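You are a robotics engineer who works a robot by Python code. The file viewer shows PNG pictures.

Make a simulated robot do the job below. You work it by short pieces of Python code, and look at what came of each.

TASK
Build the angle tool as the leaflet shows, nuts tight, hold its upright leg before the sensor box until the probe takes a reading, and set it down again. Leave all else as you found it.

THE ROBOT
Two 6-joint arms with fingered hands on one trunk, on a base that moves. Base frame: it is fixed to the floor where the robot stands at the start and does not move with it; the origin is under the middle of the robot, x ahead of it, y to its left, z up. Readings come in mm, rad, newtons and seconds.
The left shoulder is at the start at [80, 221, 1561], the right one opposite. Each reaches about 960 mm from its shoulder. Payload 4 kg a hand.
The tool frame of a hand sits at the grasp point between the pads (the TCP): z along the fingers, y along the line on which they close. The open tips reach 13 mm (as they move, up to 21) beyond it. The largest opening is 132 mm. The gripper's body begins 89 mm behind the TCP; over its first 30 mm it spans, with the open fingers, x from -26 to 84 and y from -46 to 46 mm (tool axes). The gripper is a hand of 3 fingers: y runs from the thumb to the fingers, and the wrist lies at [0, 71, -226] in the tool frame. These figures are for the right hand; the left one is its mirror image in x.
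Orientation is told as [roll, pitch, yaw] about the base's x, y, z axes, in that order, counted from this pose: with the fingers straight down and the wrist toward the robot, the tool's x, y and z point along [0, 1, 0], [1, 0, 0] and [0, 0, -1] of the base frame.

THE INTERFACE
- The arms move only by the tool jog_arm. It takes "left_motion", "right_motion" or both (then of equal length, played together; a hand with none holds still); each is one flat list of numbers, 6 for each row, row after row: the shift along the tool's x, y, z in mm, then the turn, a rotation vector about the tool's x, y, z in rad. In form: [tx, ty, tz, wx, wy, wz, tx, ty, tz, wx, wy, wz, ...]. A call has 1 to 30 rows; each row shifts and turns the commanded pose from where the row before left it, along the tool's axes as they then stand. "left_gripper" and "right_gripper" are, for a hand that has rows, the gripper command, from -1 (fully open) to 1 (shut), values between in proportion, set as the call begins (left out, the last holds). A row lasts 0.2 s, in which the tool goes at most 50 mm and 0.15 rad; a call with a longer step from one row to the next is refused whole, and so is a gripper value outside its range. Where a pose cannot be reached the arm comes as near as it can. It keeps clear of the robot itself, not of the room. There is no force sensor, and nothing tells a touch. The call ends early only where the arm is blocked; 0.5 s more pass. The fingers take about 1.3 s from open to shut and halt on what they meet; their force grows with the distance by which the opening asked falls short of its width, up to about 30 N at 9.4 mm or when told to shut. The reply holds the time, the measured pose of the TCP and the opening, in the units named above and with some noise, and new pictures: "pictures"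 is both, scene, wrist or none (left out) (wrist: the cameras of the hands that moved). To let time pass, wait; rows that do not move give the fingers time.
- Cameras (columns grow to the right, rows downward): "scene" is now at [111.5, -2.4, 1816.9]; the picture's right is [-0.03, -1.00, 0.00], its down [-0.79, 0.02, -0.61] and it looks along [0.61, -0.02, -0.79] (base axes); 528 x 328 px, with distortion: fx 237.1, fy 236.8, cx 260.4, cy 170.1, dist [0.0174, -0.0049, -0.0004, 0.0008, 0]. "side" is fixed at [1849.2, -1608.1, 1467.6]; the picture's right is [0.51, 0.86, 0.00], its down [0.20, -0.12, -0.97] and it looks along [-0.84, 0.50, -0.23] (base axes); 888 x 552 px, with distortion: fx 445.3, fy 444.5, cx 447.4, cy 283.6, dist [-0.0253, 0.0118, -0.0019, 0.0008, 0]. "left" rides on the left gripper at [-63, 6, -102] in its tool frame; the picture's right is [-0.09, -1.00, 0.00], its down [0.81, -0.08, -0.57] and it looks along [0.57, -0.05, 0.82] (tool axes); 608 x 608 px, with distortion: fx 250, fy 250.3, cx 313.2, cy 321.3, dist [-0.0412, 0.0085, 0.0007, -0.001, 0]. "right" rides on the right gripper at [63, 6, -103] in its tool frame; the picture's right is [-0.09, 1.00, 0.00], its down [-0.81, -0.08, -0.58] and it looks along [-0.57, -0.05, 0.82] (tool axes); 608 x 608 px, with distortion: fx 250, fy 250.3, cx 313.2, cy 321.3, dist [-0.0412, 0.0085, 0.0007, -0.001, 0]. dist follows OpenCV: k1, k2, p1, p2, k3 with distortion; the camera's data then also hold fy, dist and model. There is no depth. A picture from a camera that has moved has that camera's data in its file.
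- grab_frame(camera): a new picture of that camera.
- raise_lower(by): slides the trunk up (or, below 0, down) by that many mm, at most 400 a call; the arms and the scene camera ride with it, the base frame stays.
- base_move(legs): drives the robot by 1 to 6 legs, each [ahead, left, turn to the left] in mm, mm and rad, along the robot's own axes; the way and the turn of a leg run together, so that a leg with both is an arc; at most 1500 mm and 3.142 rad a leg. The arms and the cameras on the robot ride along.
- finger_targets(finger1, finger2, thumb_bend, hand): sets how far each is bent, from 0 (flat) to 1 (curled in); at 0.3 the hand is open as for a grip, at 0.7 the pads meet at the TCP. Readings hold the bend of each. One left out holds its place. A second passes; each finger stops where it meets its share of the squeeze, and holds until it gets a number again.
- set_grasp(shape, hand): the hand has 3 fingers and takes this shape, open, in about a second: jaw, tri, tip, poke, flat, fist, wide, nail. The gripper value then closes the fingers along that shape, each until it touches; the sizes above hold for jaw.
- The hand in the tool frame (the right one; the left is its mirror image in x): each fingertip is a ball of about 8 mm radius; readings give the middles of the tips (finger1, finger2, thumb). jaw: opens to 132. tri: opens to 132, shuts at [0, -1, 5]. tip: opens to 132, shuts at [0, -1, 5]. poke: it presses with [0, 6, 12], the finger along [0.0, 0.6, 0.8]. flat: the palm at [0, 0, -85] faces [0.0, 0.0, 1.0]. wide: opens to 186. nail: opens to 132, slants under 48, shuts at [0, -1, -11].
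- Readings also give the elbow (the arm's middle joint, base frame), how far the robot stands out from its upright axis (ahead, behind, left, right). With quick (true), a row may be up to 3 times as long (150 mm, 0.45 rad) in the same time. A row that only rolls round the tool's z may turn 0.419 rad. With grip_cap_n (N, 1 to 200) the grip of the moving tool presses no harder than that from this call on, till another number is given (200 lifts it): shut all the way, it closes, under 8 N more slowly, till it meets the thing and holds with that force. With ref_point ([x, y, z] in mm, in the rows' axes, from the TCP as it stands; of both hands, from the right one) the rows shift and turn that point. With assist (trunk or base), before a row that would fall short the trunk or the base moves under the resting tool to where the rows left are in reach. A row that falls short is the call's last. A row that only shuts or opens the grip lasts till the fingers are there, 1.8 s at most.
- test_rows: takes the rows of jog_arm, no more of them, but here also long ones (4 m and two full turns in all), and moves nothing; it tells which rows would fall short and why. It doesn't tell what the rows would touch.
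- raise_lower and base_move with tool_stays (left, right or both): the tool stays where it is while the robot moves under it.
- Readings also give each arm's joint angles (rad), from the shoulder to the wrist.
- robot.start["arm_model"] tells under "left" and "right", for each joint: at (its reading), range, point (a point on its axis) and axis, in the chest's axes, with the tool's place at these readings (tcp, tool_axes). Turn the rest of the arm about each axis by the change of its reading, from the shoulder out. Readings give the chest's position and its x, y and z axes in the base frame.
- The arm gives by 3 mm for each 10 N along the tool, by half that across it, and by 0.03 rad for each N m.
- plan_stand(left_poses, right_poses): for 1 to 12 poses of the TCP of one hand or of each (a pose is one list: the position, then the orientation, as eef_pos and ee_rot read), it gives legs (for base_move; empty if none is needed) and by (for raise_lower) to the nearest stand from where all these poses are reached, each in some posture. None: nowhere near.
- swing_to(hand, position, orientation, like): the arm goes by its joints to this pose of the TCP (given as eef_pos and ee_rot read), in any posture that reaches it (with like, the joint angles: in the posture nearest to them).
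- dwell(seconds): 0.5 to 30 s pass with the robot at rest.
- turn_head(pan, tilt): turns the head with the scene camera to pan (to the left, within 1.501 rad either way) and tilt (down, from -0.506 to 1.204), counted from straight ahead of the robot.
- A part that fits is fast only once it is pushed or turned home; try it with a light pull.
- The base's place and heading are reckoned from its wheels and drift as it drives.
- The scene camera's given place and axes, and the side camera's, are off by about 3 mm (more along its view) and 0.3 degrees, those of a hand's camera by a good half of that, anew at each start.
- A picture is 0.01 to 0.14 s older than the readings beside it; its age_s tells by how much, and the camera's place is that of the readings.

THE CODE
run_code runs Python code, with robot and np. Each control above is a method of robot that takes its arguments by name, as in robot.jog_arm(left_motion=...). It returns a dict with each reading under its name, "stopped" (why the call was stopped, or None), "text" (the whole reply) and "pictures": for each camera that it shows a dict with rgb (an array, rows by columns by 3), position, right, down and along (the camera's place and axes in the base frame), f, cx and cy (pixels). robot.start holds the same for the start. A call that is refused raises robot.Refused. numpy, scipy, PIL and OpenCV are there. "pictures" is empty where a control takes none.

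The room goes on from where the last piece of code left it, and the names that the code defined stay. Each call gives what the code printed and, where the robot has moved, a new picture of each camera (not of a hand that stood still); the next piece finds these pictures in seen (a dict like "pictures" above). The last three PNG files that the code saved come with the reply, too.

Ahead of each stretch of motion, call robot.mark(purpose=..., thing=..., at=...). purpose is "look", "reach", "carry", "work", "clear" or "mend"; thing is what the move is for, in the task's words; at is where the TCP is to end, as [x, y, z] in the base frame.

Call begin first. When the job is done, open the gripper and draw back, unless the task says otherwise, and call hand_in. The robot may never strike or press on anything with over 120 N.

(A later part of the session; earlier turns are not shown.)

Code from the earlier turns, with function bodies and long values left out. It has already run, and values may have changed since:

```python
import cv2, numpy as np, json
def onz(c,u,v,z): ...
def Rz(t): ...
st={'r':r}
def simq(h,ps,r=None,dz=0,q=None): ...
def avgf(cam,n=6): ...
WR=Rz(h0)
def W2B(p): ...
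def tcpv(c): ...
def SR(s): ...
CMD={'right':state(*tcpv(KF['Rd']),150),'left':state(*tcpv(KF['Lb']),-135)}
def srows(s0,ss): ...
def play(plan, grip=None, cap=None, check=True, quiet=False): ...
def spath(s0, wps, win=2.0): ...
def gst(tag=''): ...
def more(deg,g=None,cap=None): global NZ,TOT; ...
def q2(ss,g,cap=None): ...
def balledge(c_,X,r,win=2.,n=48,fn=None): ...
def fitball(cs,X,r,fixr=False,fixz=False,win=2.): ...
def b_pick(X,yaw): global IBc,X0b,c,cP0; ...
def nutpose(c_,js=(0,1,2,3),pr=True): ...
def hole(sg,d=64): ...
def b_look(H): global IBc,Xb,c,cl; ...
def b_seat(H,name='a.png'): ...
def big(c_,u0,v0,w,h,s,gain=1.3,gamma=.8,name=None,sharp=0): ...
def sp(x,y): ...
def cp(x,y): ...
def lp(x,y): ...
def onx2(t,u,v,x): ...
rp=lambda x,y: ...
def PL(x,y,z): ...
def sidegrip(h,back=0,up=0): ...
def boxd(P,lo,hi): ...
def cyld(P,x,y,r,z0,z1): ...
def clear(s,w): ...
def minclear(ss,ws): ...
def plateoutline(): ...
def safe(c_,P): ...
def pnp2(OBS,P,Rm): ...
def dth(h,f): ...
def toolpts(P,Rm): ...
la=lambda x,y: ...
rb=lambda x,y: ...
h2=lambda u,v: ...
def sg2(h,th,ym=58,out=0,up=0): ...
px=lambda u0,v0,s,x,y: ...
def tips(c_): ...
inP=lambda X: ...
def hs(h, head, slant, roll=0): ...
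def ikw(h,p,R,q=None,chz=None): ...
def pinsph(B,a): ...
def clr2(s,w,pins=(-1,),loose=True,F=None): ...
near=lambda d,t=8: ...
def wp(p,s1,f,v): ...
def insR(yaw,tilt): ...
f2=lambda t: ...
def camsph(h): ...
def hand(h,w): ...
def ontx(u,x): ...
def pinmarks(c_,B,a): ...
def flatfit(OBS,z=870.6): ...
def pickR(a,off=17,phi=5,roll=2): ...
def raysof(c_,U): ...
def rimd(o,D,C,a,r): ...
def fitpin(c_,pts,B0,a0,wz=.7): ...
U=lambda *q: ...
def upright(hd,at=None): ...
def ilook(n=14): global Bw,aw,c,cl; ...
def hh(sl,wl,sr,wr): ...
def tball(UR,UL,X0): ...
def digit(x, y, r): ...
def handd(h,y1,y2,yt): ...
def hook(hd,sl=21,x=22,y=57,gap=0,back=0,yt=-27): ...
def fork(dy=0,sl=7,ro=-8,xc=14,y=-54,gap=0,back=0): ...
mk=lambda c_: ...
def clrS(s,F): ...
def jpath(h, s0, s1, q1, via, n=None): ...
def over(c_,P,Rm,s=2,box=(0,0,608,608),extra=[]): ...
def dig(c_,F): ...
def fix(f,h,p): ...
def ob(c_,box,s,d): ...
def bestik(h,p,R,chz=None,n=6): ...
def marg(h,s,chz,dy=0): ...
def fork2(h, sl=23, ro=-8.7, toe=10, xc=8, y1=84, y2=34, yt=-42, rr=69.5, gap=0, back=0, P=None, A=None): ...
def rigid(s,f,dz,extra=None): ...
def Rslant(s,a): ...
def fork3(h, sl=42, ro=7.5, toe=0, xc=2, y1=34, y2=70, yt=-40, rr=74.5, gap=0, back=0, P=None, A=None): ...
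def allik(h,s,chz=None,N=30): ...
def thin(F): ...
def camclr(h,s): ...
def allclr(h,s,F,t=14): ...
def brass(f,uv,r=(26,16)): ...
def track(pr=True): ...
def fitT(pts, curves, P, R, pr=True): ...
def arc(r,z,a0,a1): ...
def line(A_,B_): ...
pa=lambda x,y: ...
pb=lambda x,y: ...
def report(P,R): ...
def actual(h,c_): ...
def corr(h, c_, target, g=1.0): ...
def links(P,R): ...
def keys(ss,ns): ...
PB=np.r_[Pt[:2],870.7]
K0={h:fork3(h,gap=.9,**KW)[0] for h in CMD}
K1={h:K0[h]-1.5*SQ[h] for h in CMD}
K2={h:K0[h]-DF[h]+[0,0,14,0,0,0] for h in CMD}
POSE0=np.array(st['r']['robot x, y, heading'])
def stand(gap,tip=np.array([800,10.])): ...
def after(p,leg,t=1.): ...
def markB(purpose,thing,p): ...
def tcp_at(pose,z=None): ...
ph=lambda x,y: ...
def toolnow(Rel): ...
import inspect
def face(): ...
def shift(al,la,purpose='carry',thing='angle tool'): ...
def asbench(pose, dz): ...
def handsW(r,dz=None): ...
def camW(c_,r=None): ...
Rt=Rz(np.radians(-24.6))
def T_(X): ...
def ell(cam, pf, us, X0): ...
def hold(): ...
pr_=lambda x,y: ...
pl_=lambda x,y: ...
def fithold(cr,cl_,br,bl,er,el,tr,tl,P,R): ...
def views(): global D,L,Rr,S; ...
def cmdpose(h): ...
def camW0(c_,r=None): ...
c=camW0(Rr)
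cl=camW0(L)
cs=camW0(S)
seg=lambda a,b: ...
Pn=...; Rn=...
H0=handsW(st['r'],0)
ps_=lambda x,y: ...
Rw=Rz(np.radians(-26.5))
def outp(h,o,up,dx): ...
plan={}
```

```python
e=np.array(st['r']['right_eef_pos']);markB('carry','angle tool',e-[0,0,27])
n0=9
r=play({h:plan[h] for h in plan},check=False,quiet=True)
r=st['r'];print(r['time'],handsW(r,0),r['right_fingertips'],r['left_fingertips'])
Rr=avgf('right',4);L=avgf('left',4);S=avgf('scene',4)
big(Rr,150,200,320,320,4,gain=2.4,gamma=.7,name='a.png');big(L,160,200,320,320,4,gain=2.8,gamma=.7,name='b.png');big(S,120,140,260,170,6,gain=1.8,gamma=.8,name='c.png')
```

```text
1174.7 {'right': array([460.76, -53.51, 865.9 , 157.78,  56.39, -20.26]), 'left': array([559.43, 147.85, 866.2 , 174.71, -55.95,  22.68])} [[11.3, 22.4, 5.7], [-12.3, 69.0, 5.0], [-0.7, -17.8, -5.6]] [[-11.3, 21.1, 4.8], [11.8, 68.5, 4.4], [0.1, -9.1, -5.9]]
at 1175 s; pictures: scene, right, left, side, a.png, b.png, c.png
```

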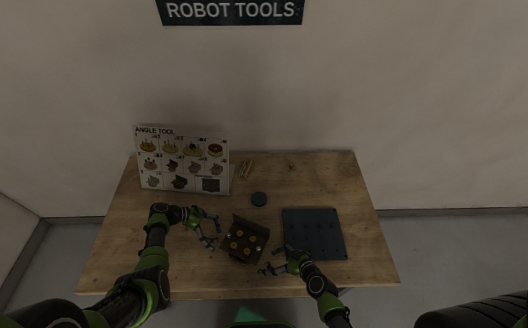

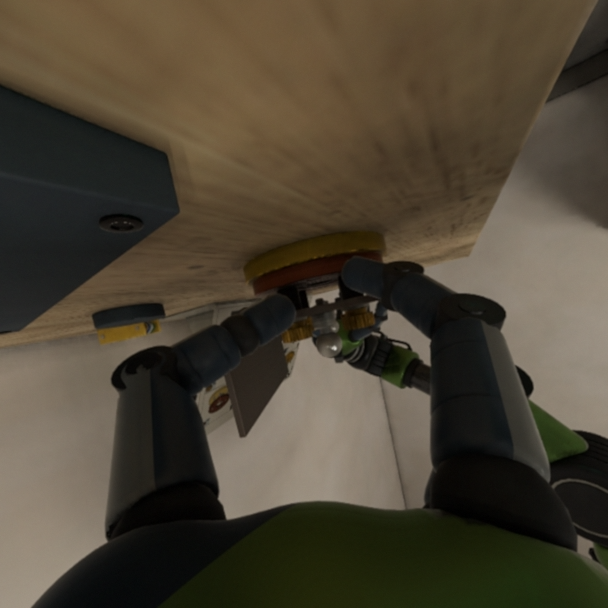

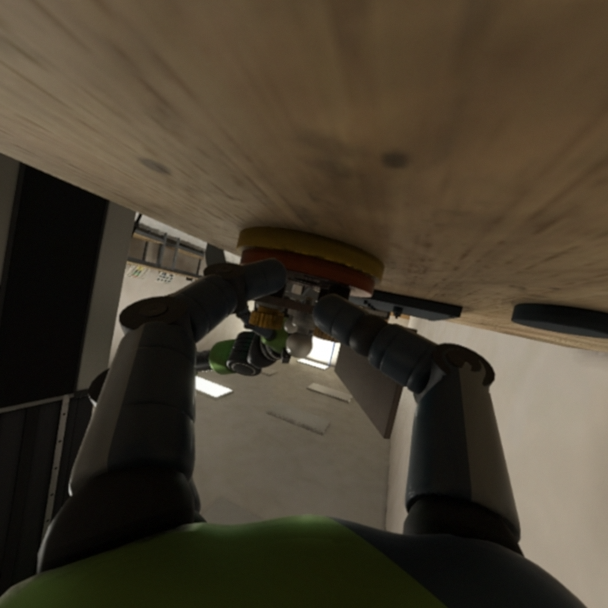

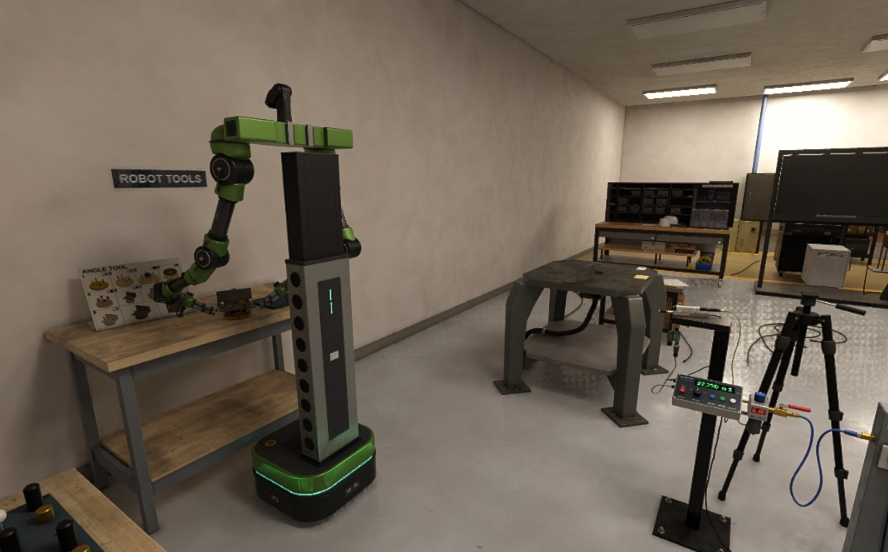

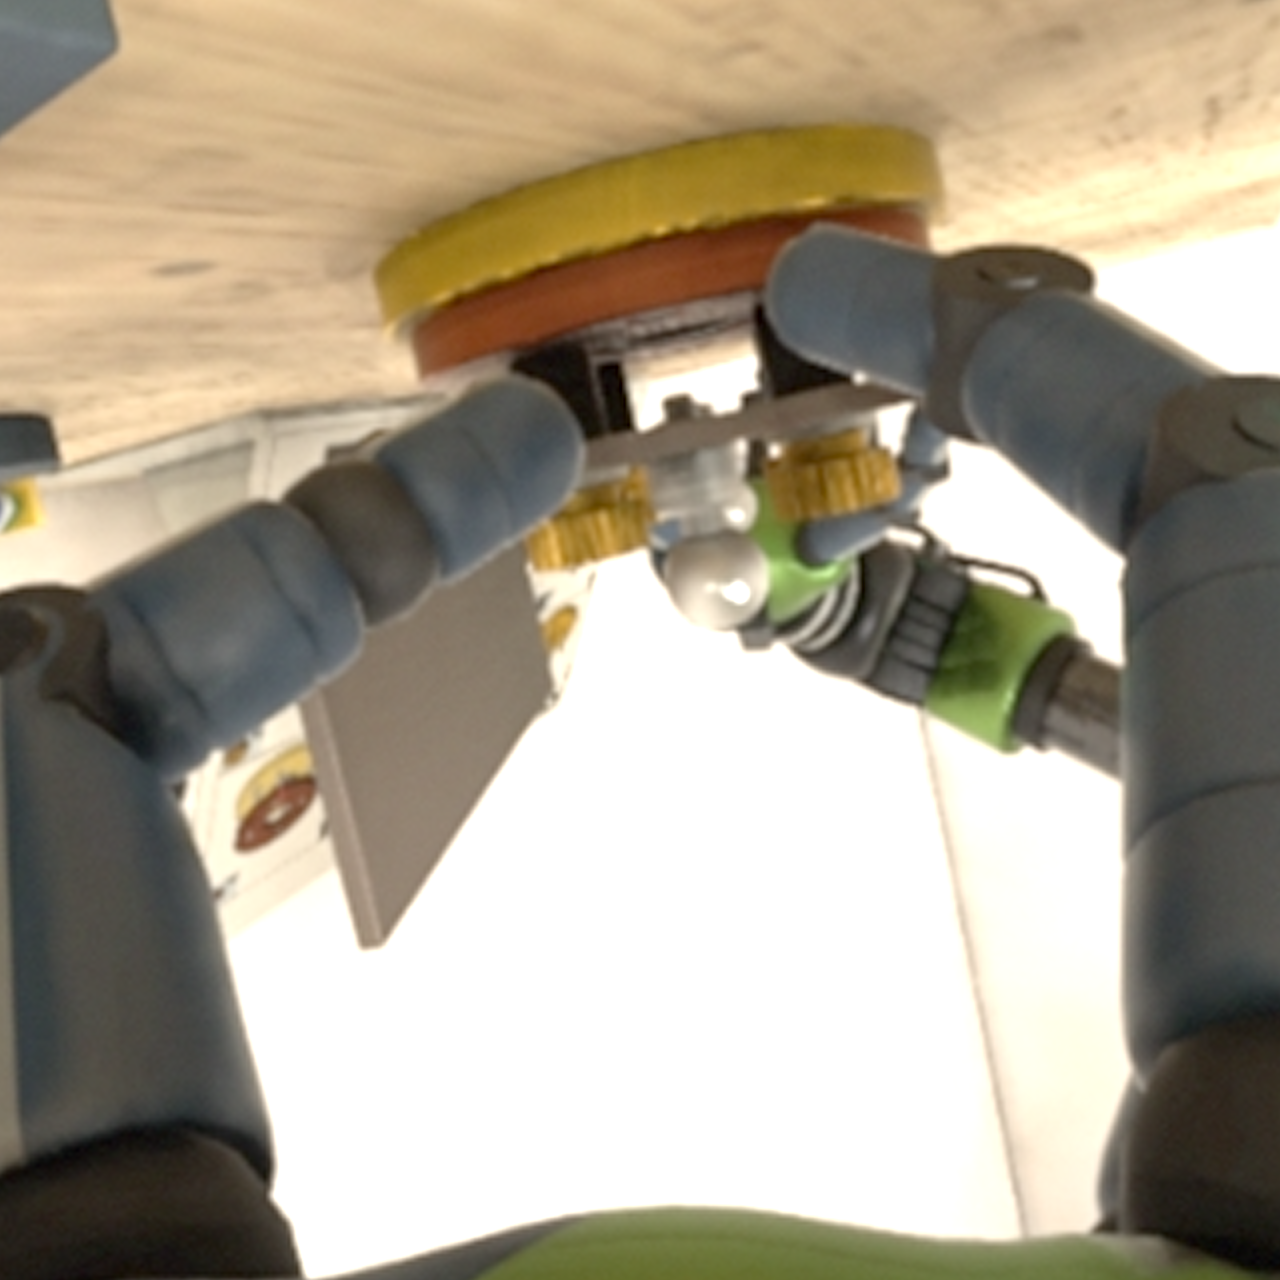

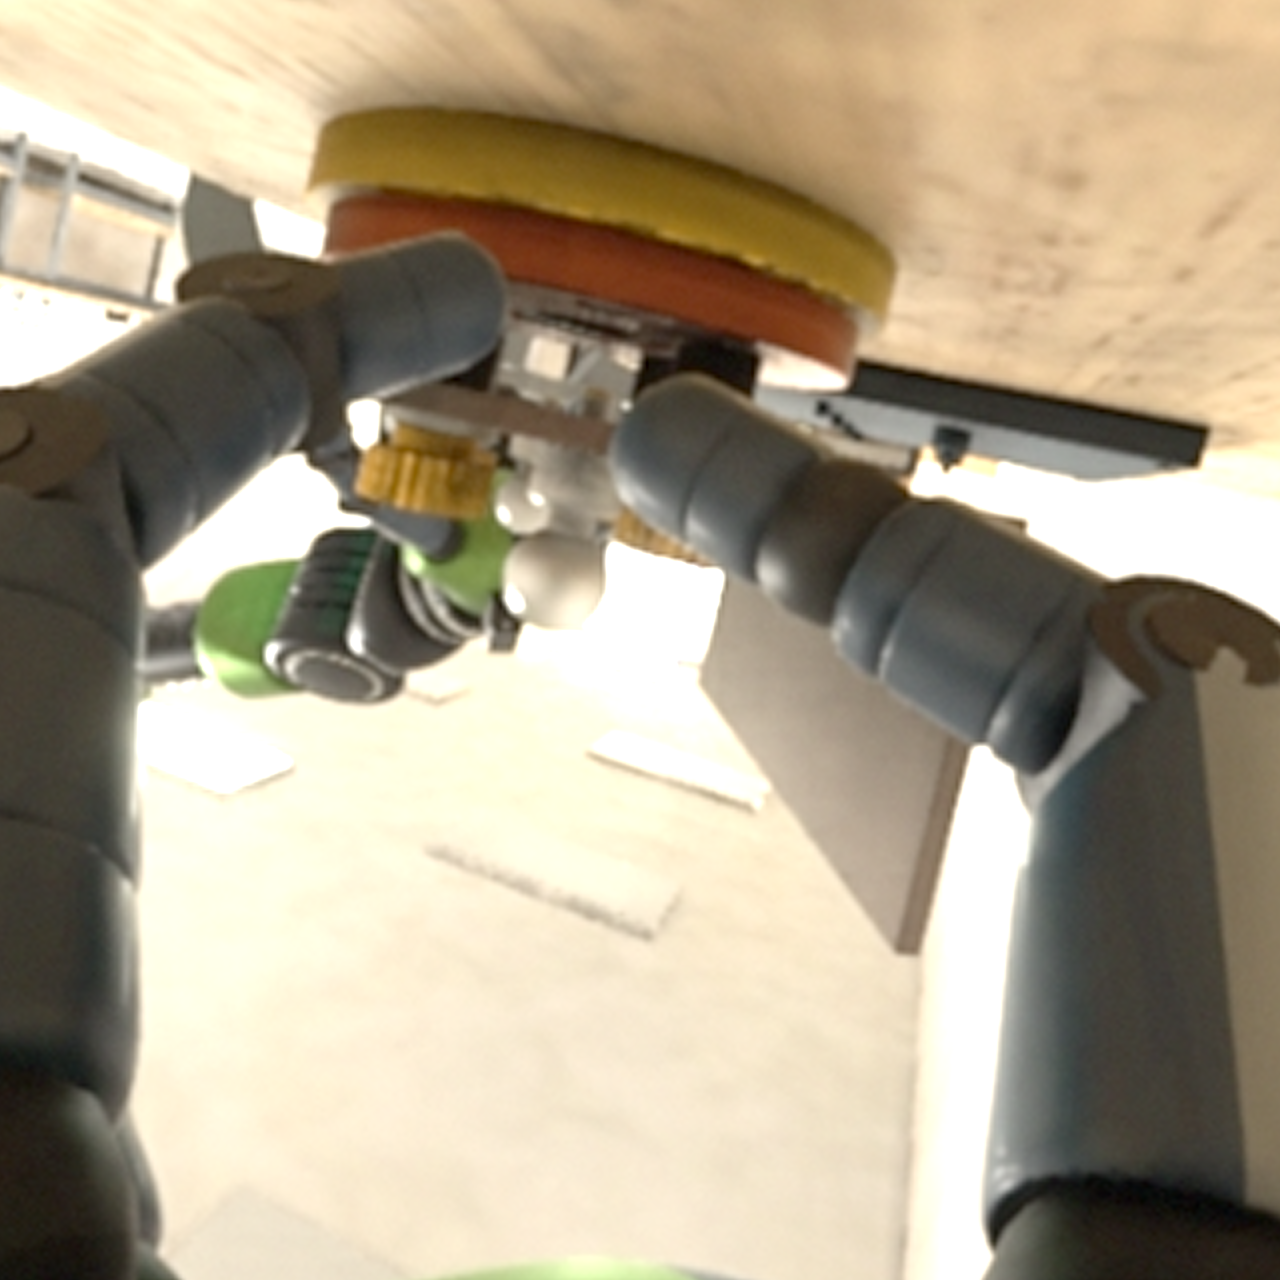

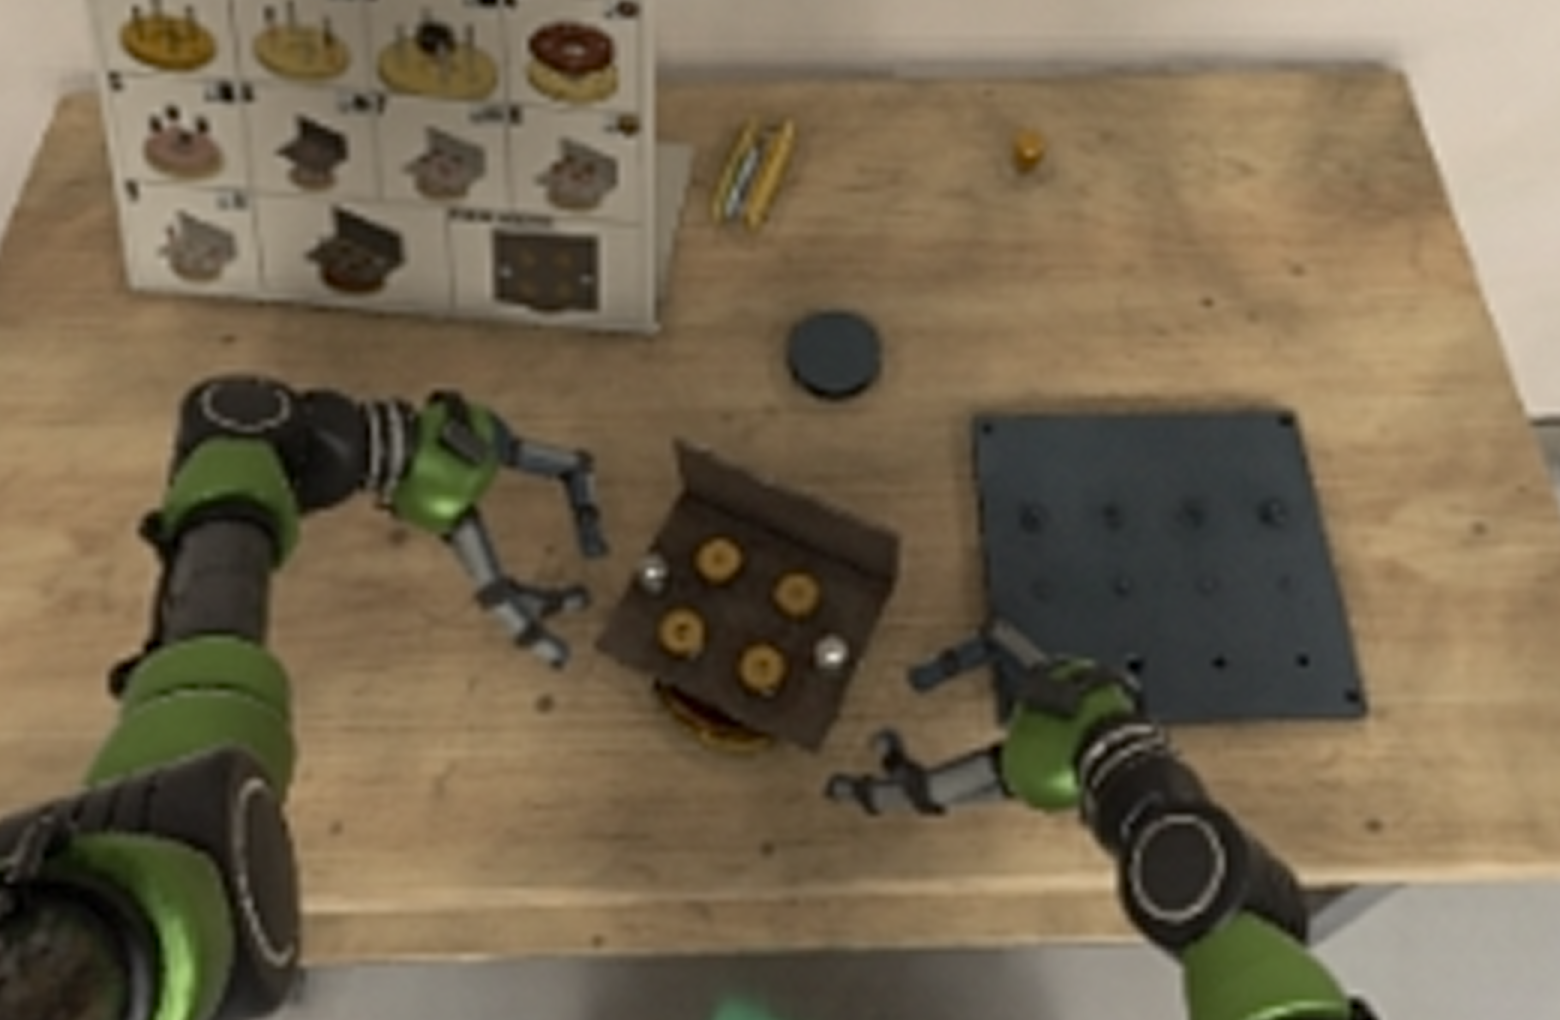

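```python
print(st['r']['right_joint angles'],st['r']['left_joint angles'])
plan={}
for h in ('right','left'):
    a=outp(h,62,45,-10);b=outp(h,85,150,-45)
    plan[h]=keys([CMD[h],a,b],[2,4])
    print(h,robot.test_rows(**{h+'_motion':srows(CMD[h],plan[h])})['text'])
    r=st['r'];p=np.array(r['robot x, y, heading']);Rm=Rz(p[2]-POSE0[2]);toB=lambda s:(np.r_[p[:2],0]+Rm@(W2B(s[:3])-np.r_[POSE0[:2],0]),Rm@WR@SR(s))
    for q,e_ in simq(h,[toB(s) for s in plan[h]]): print('  ',q.round(2),round(e_,1))
    ENDB=toB(plan['right'][-1])[0]
```

```text
[-0.161, -0.45, 0.0, 1.618, 0.981, -0.197, -2.897] [0.295, 0.304, 0.0, 0.845, 1.119, -1.325, 2.527]
right every row is in reach
right fingertips at the last pose, as now bent (base frame): [[-367.0, -1299.0, 993.0], [-323.0, -1312.0, 1020.0], [-409.0, -1296.0, 1003.0]]
   [-0.13 -0.46  0.    1.69  0.85 -0.26 -2.77] 0.0
   [-0.11 -0.5   0.    1.76  0.81 -0.3  -2.73] 0.0
   [-0.11 -0.55  0.    1.87  0.69 -0.35 -2.61] 0.0
   [-0.1  -0.6   0.    1.97  0.61 -0.39 -2.53] 0.0
   [-0.1  -0.65  0.    2.07  0.55 -0.44 -2.46] 0.0
   [-0.1  -0.69  0.    2.17  0.5  -0.48 -2.4 ] 0.0
left every row is in reach
left fingertips at the last pose, as now bent (base frame): [[-355.0, -1598.0, 994.0], [-312.0, -1580.0, 1021.0], [-387.0, -1604.0, 1005.0]]
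   [ 0.31  0.31  0.    0.89  1.1  -1.36  2.58] 0.0
   [ 0.33  0.29  0.    0.97  1.09 -1.4   2.62] 0.0
   [ 0.35  0.25  0.    1.11  1.07 -1.47  2.7 ] 0.0
   [ 0.37  0.22  0.    1.23  1.07 -1.53  2.77] 0.0
   [ 0.39  0.2   0.    1.33  1.06 -1.59  2.83] 0.0
   [ 0.42  0.19  0.    1.42  1.07 -1.65  2.89] 0.0
at 1175 s; pictures: scene, side
```

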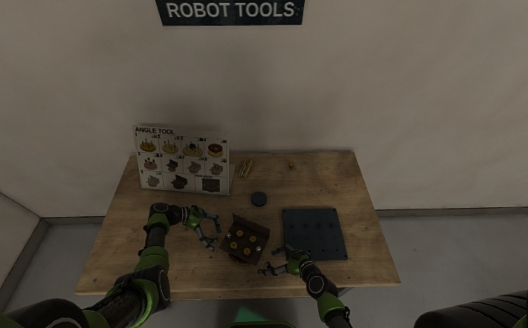

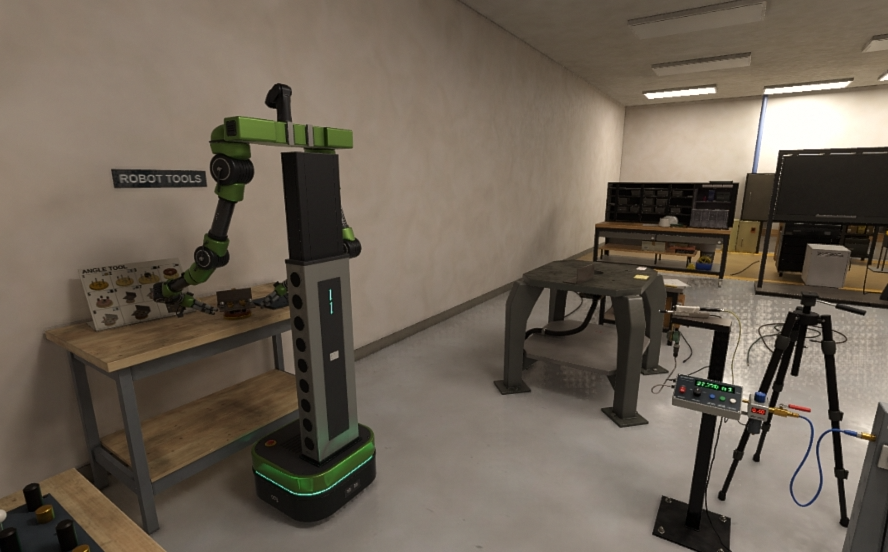

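```python
Rr=avgf('right',16);L=avgf('left',16)
big(Rr,270,270,120,100,12,gain=2.2,gamma=.7,name='a.png',sharp=.6);big(L,235,270,120,100,12,gain=2.4,gamma=.7,name='b.png',sharp=.6)
```

```text
at 1175 s; pictures: a.png, b.png
```

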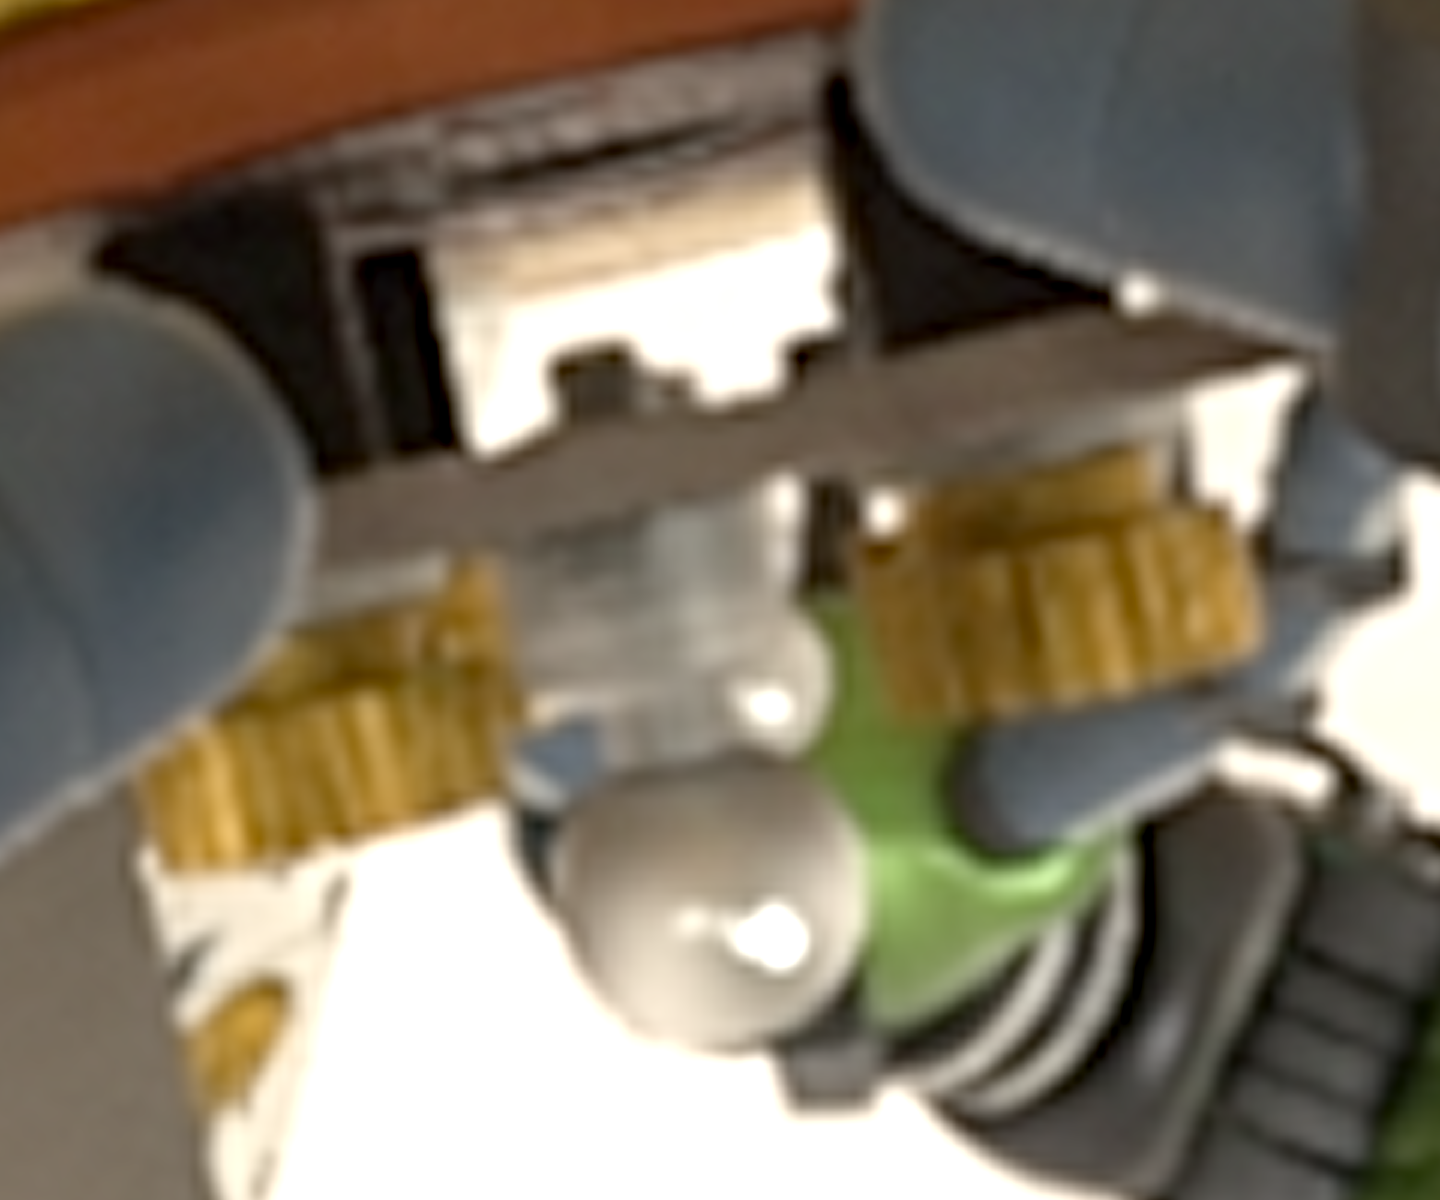

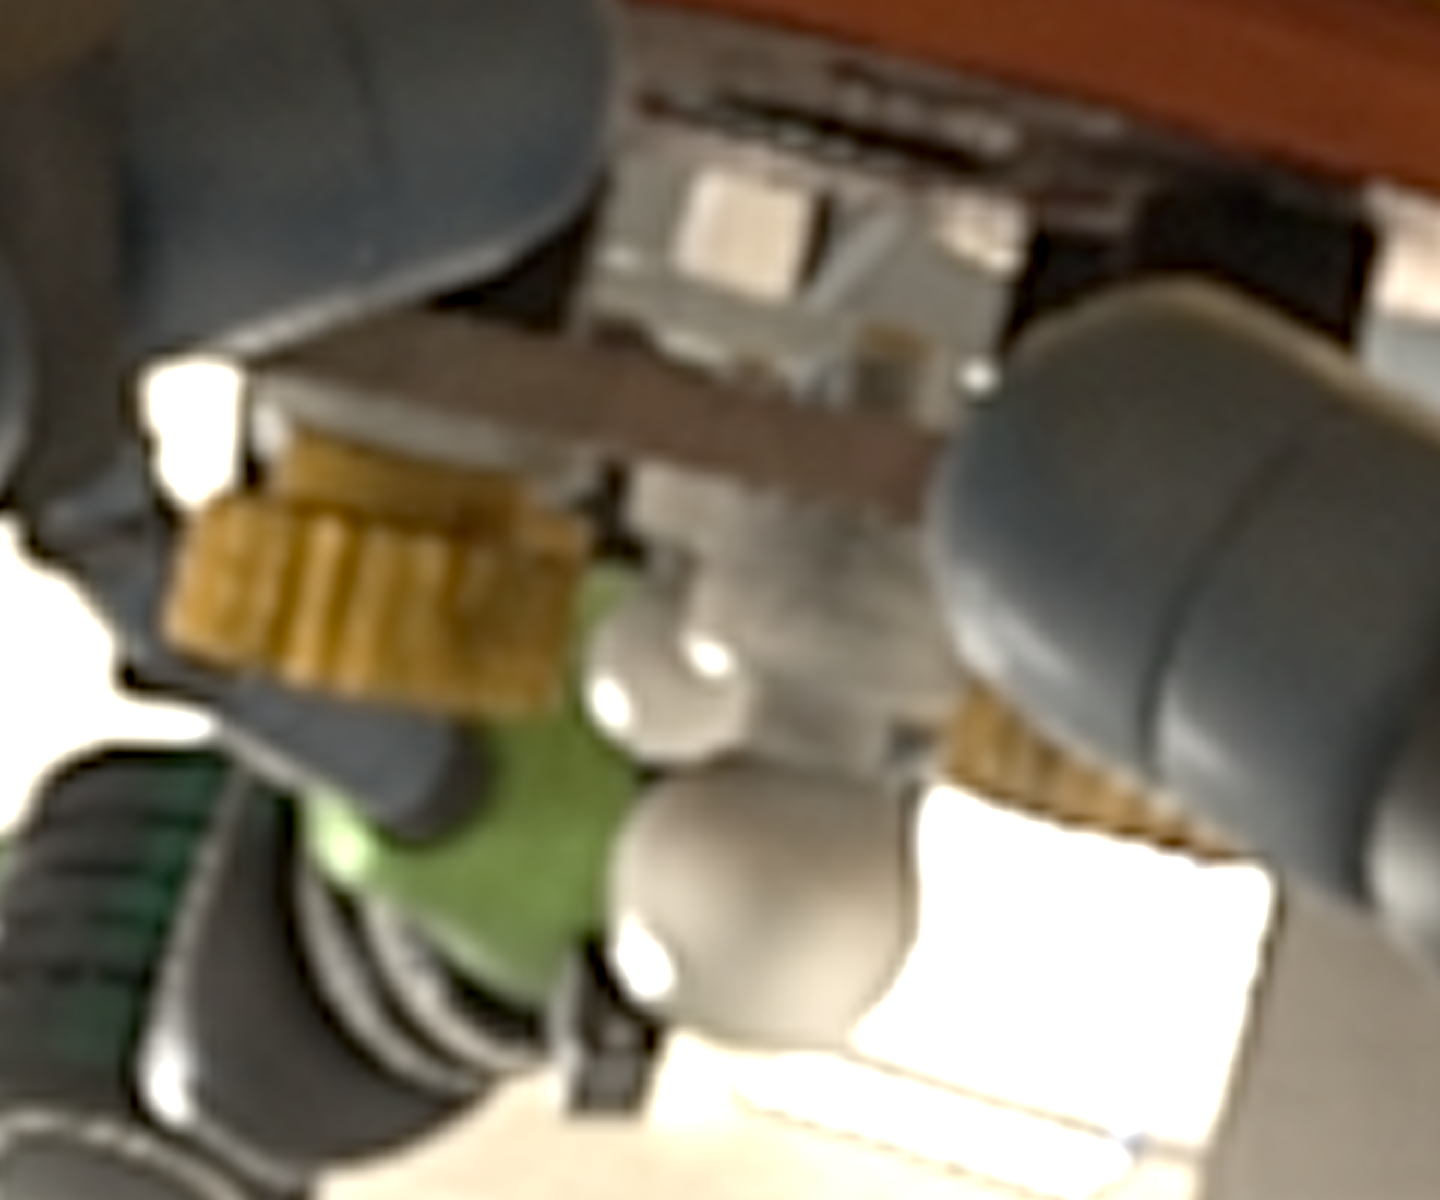

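```python
markB('clear','angle tool',ENDB)
r=play(plan,grip={'right':-1,'left':-1},check=False,quiet=True)
print(st['r']['text'])
S=avgf('scene',8);D=avgf('side',8)
big(S,120,110,280,200,6,gain=1.8,gamma=.8,name='a.png');big(D,640,290,170,140,8,gain=1.2,name='b.png');big(D,40,230,320,140,5,gain=1.5,name='c.png')
```

```text
time: 1176.6
left_eef_pos: [-379.9, -1598.0, 1004.1]
left_ee_rot: [1.019, -0.139, 0.121]
left_grip_width: 132.3
left_shape: jaw
left_bend: [0.3, 0.3, 0.26]
left_fingertips: [[-12.5, 74.1, 5.2], [11.2, 73.9, 4.5], [0.2, -76.3, 4.6]]
left_joint angles: [0.415, 0.171, 0.0, 1.452, 1.065, -1.653, 2.892]
left_elbow: [-91.8, -1511.9, 1150.7]
right_eef_pos: [-390.1, -1301.6, 1003.5]
right_ee_rot: [-1.019, -0.138, 0.0]
right_grip_width: 130.8
right_shape: jaw
right_bend: [0.3, 0.3, 0.31]
right_fingertips: [[11.8, 74.2, 4.7], [-13.2, 74.4, 4.3], [-0.3, -75.3, 4.4]]
right_joint angles: [-0.108, -0.719, 0.0, 2.173, 0.494, -0.45, -2.403]
right_elbow: [-59.0, -918.4, 1206.4]
left joints allow a turn about the tool's z of: [0.873, 0.0]
right joints allow a turn about the tool's z of: [2.269, 0.0]
trunk travel left (down, up): [-768.0, 72.0]
robot x, y, heading: [-65.3, -1198.1, -2.641]
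stands out: [563.0, 290.0, 463.0, 299.0]
chest position: [-64.0, -1199.2, 1515.2]
chest axes: [[-0.8791, -0.4767, -0.001], [0.4767, -0.8791, -0.0003], [-0.0008, -0.0008, 1.0]]
head pan, tilt: [-0.031, 0.915]
at 1177 s; pictures: scene, right, left, side, a.png, b.png, c.png
```

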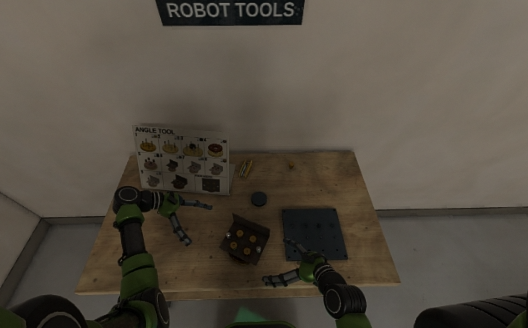

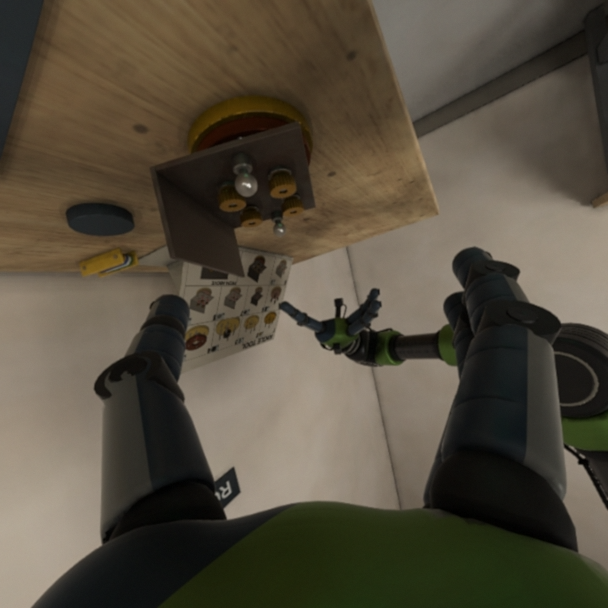

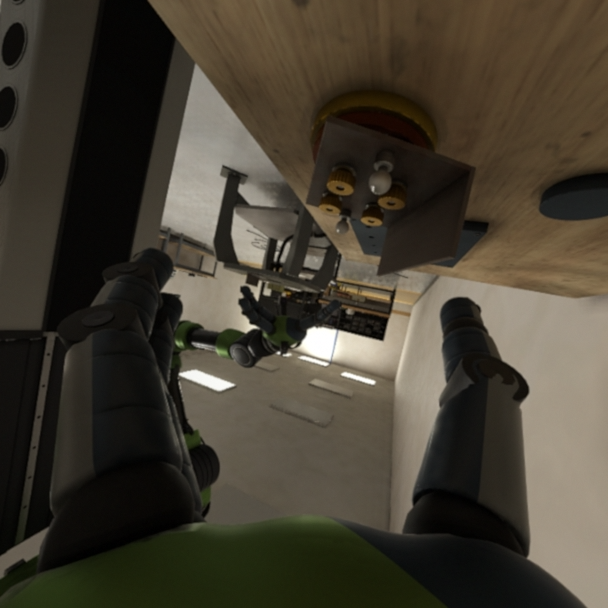

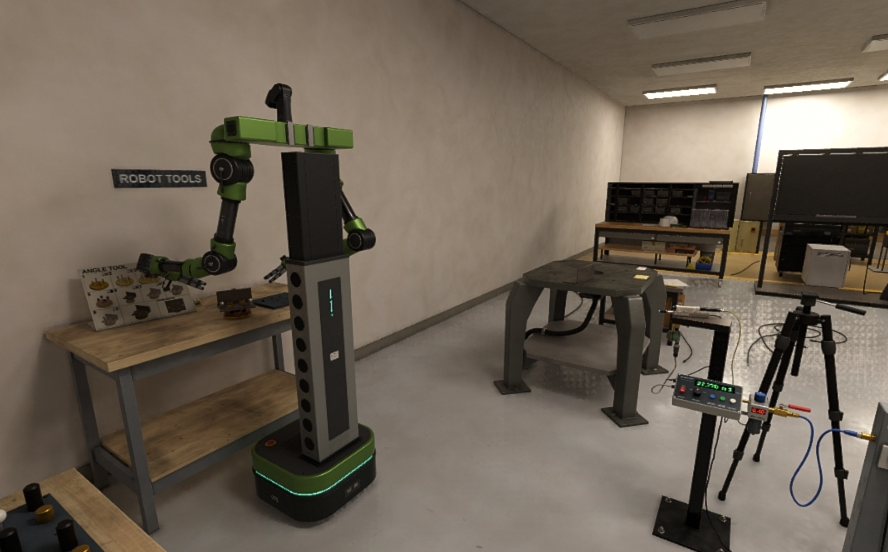

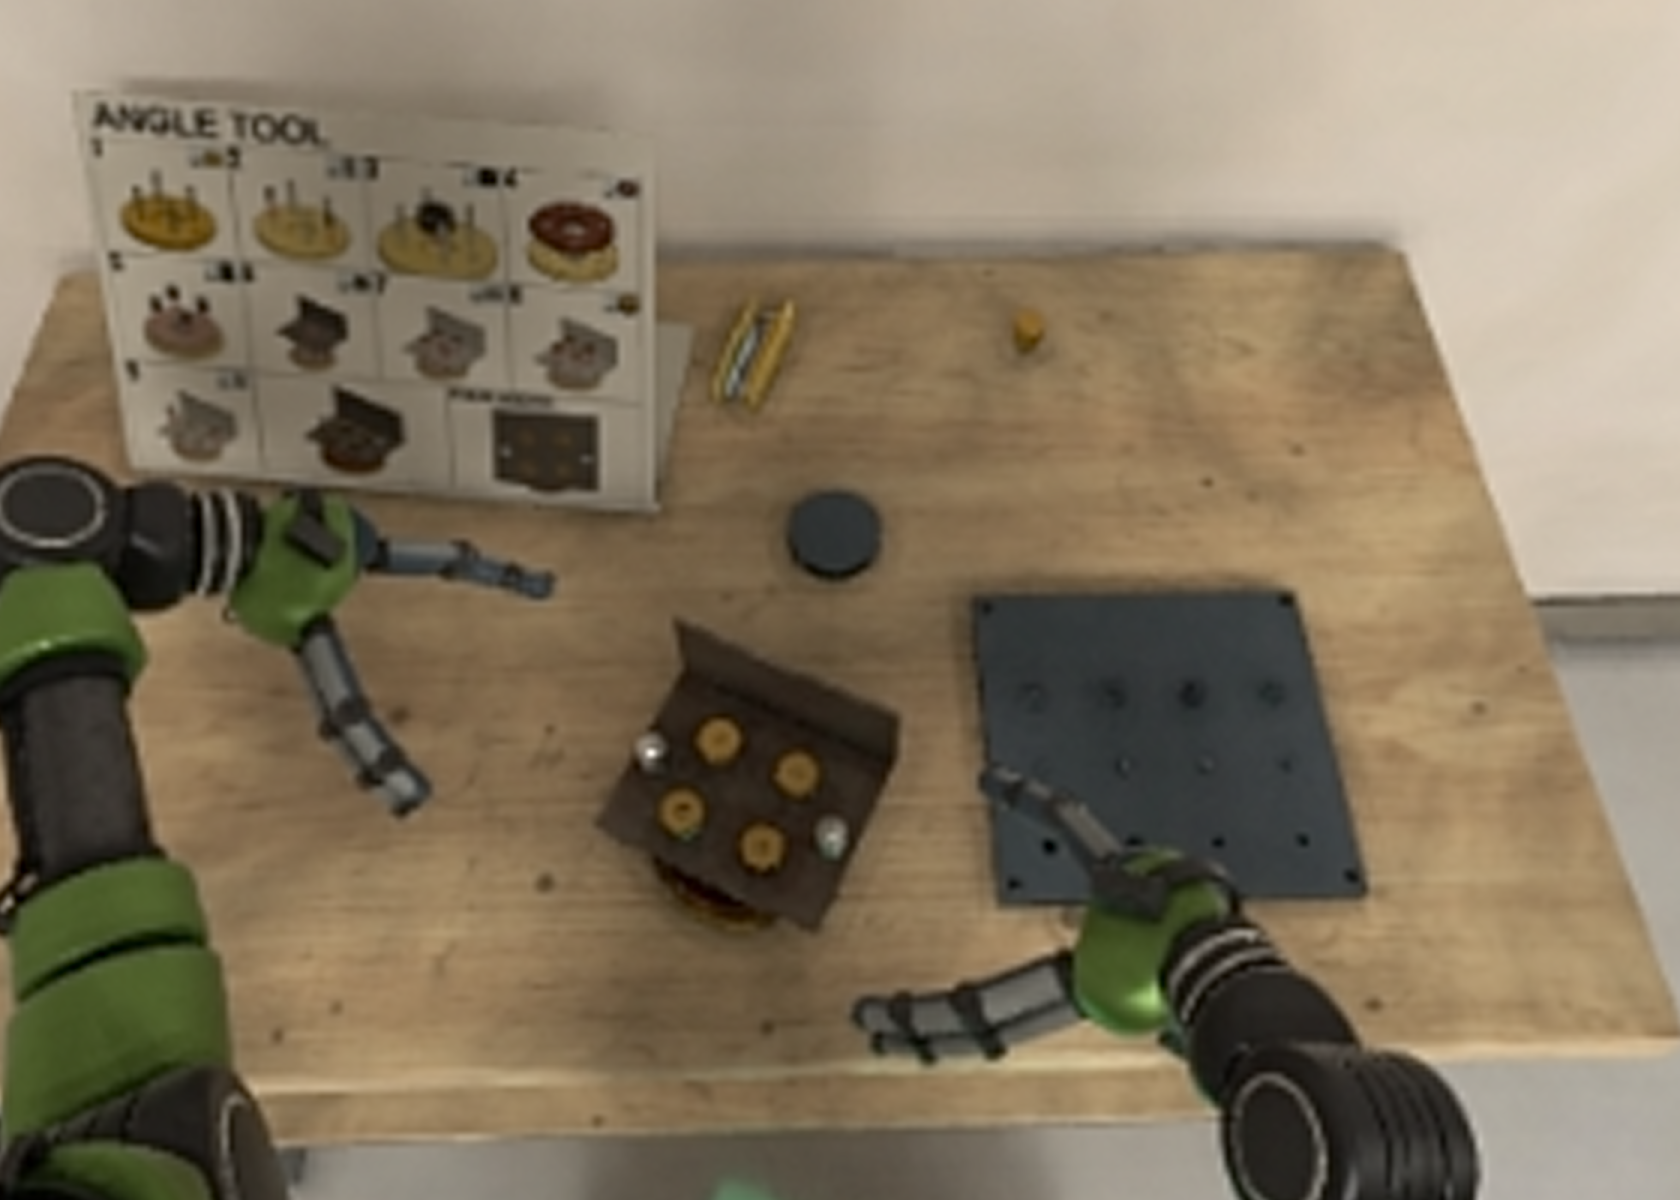

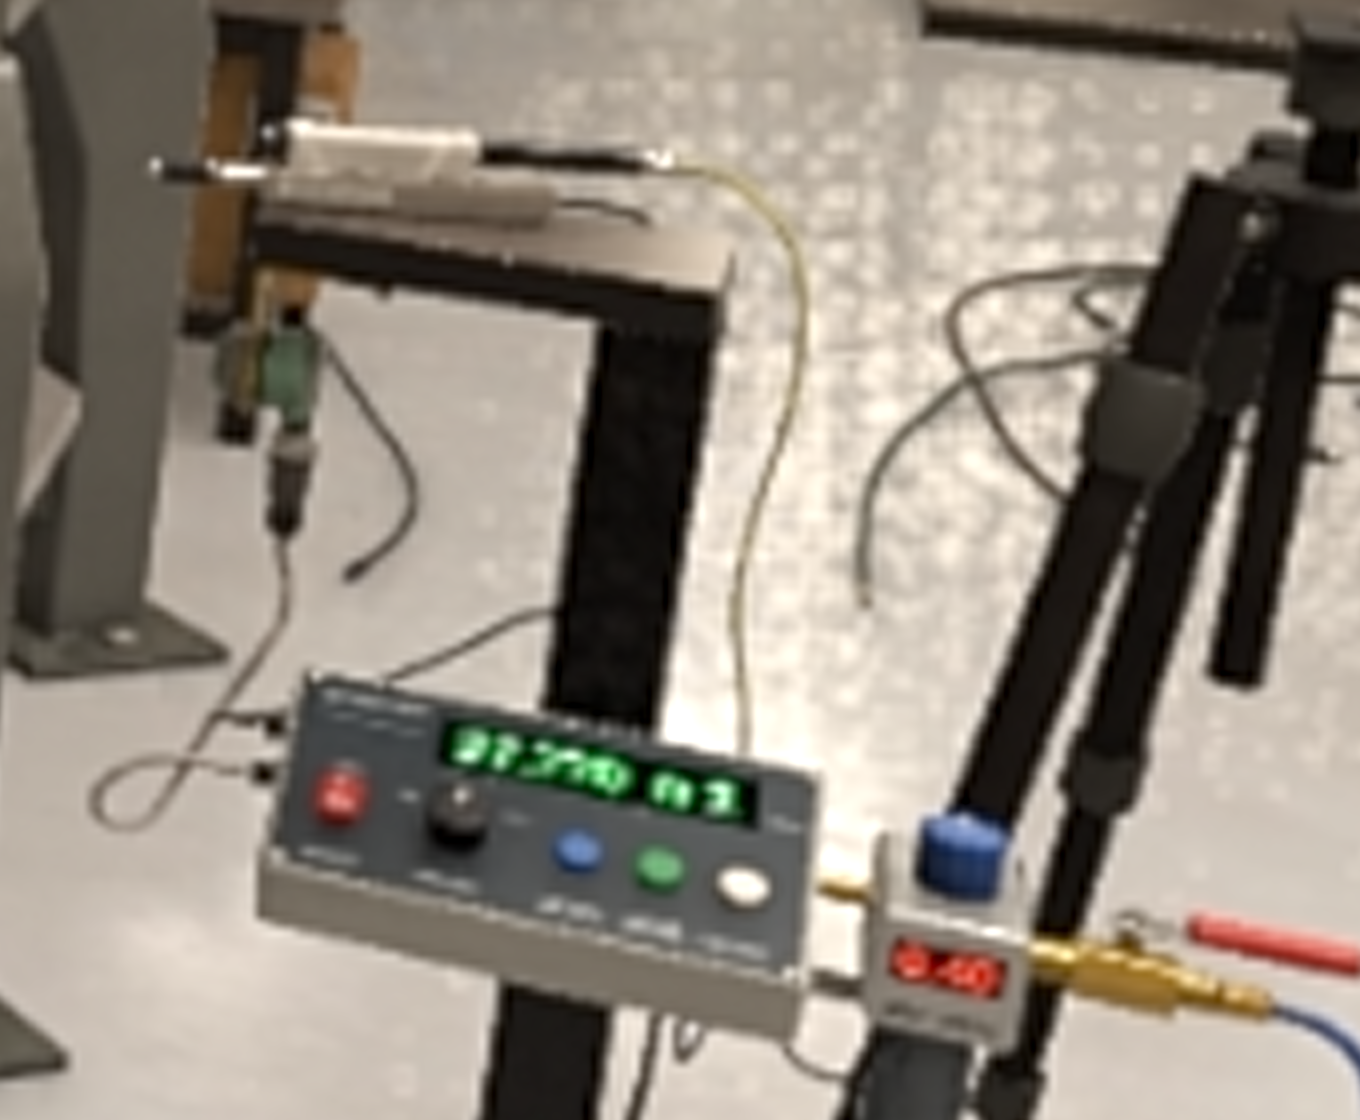

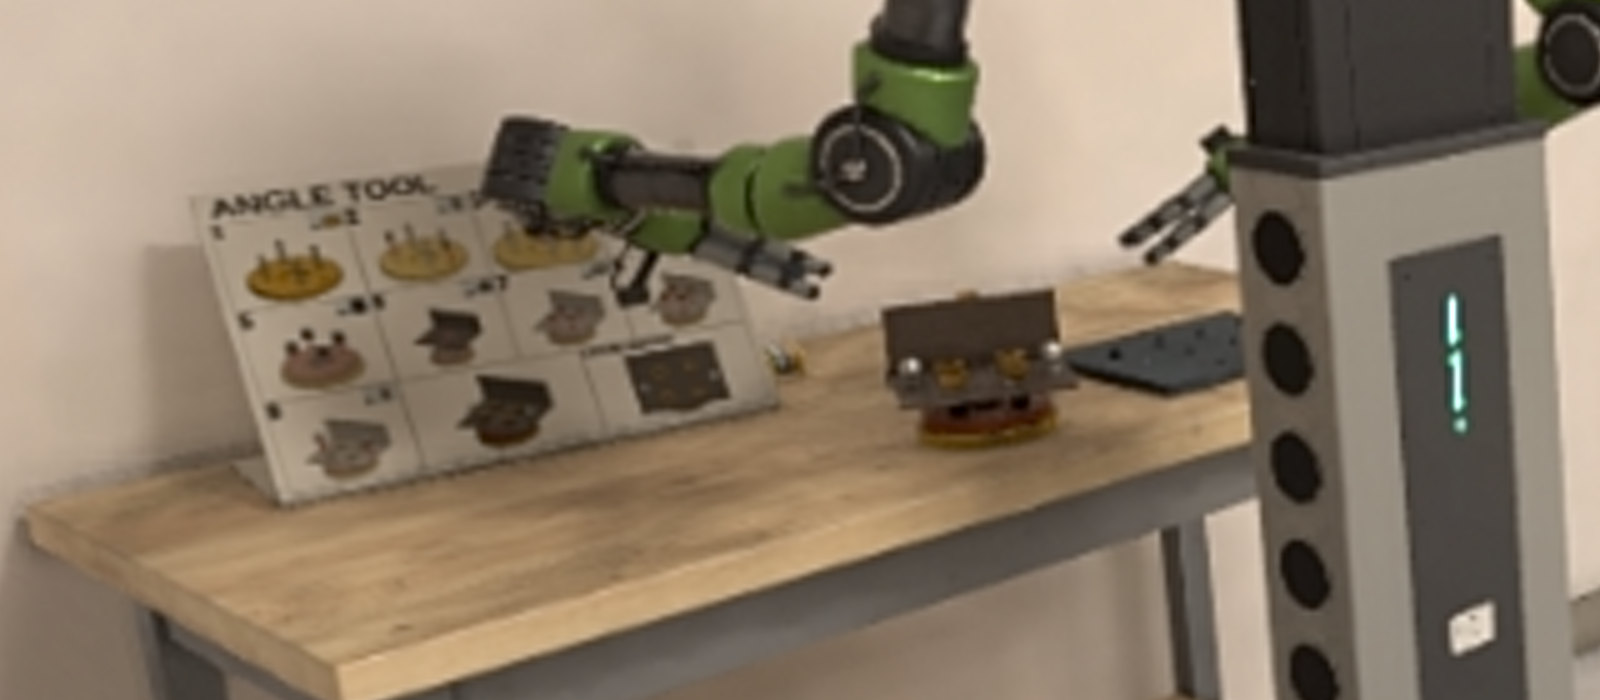

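Request:
hand_in()

```text
Handed in.
```

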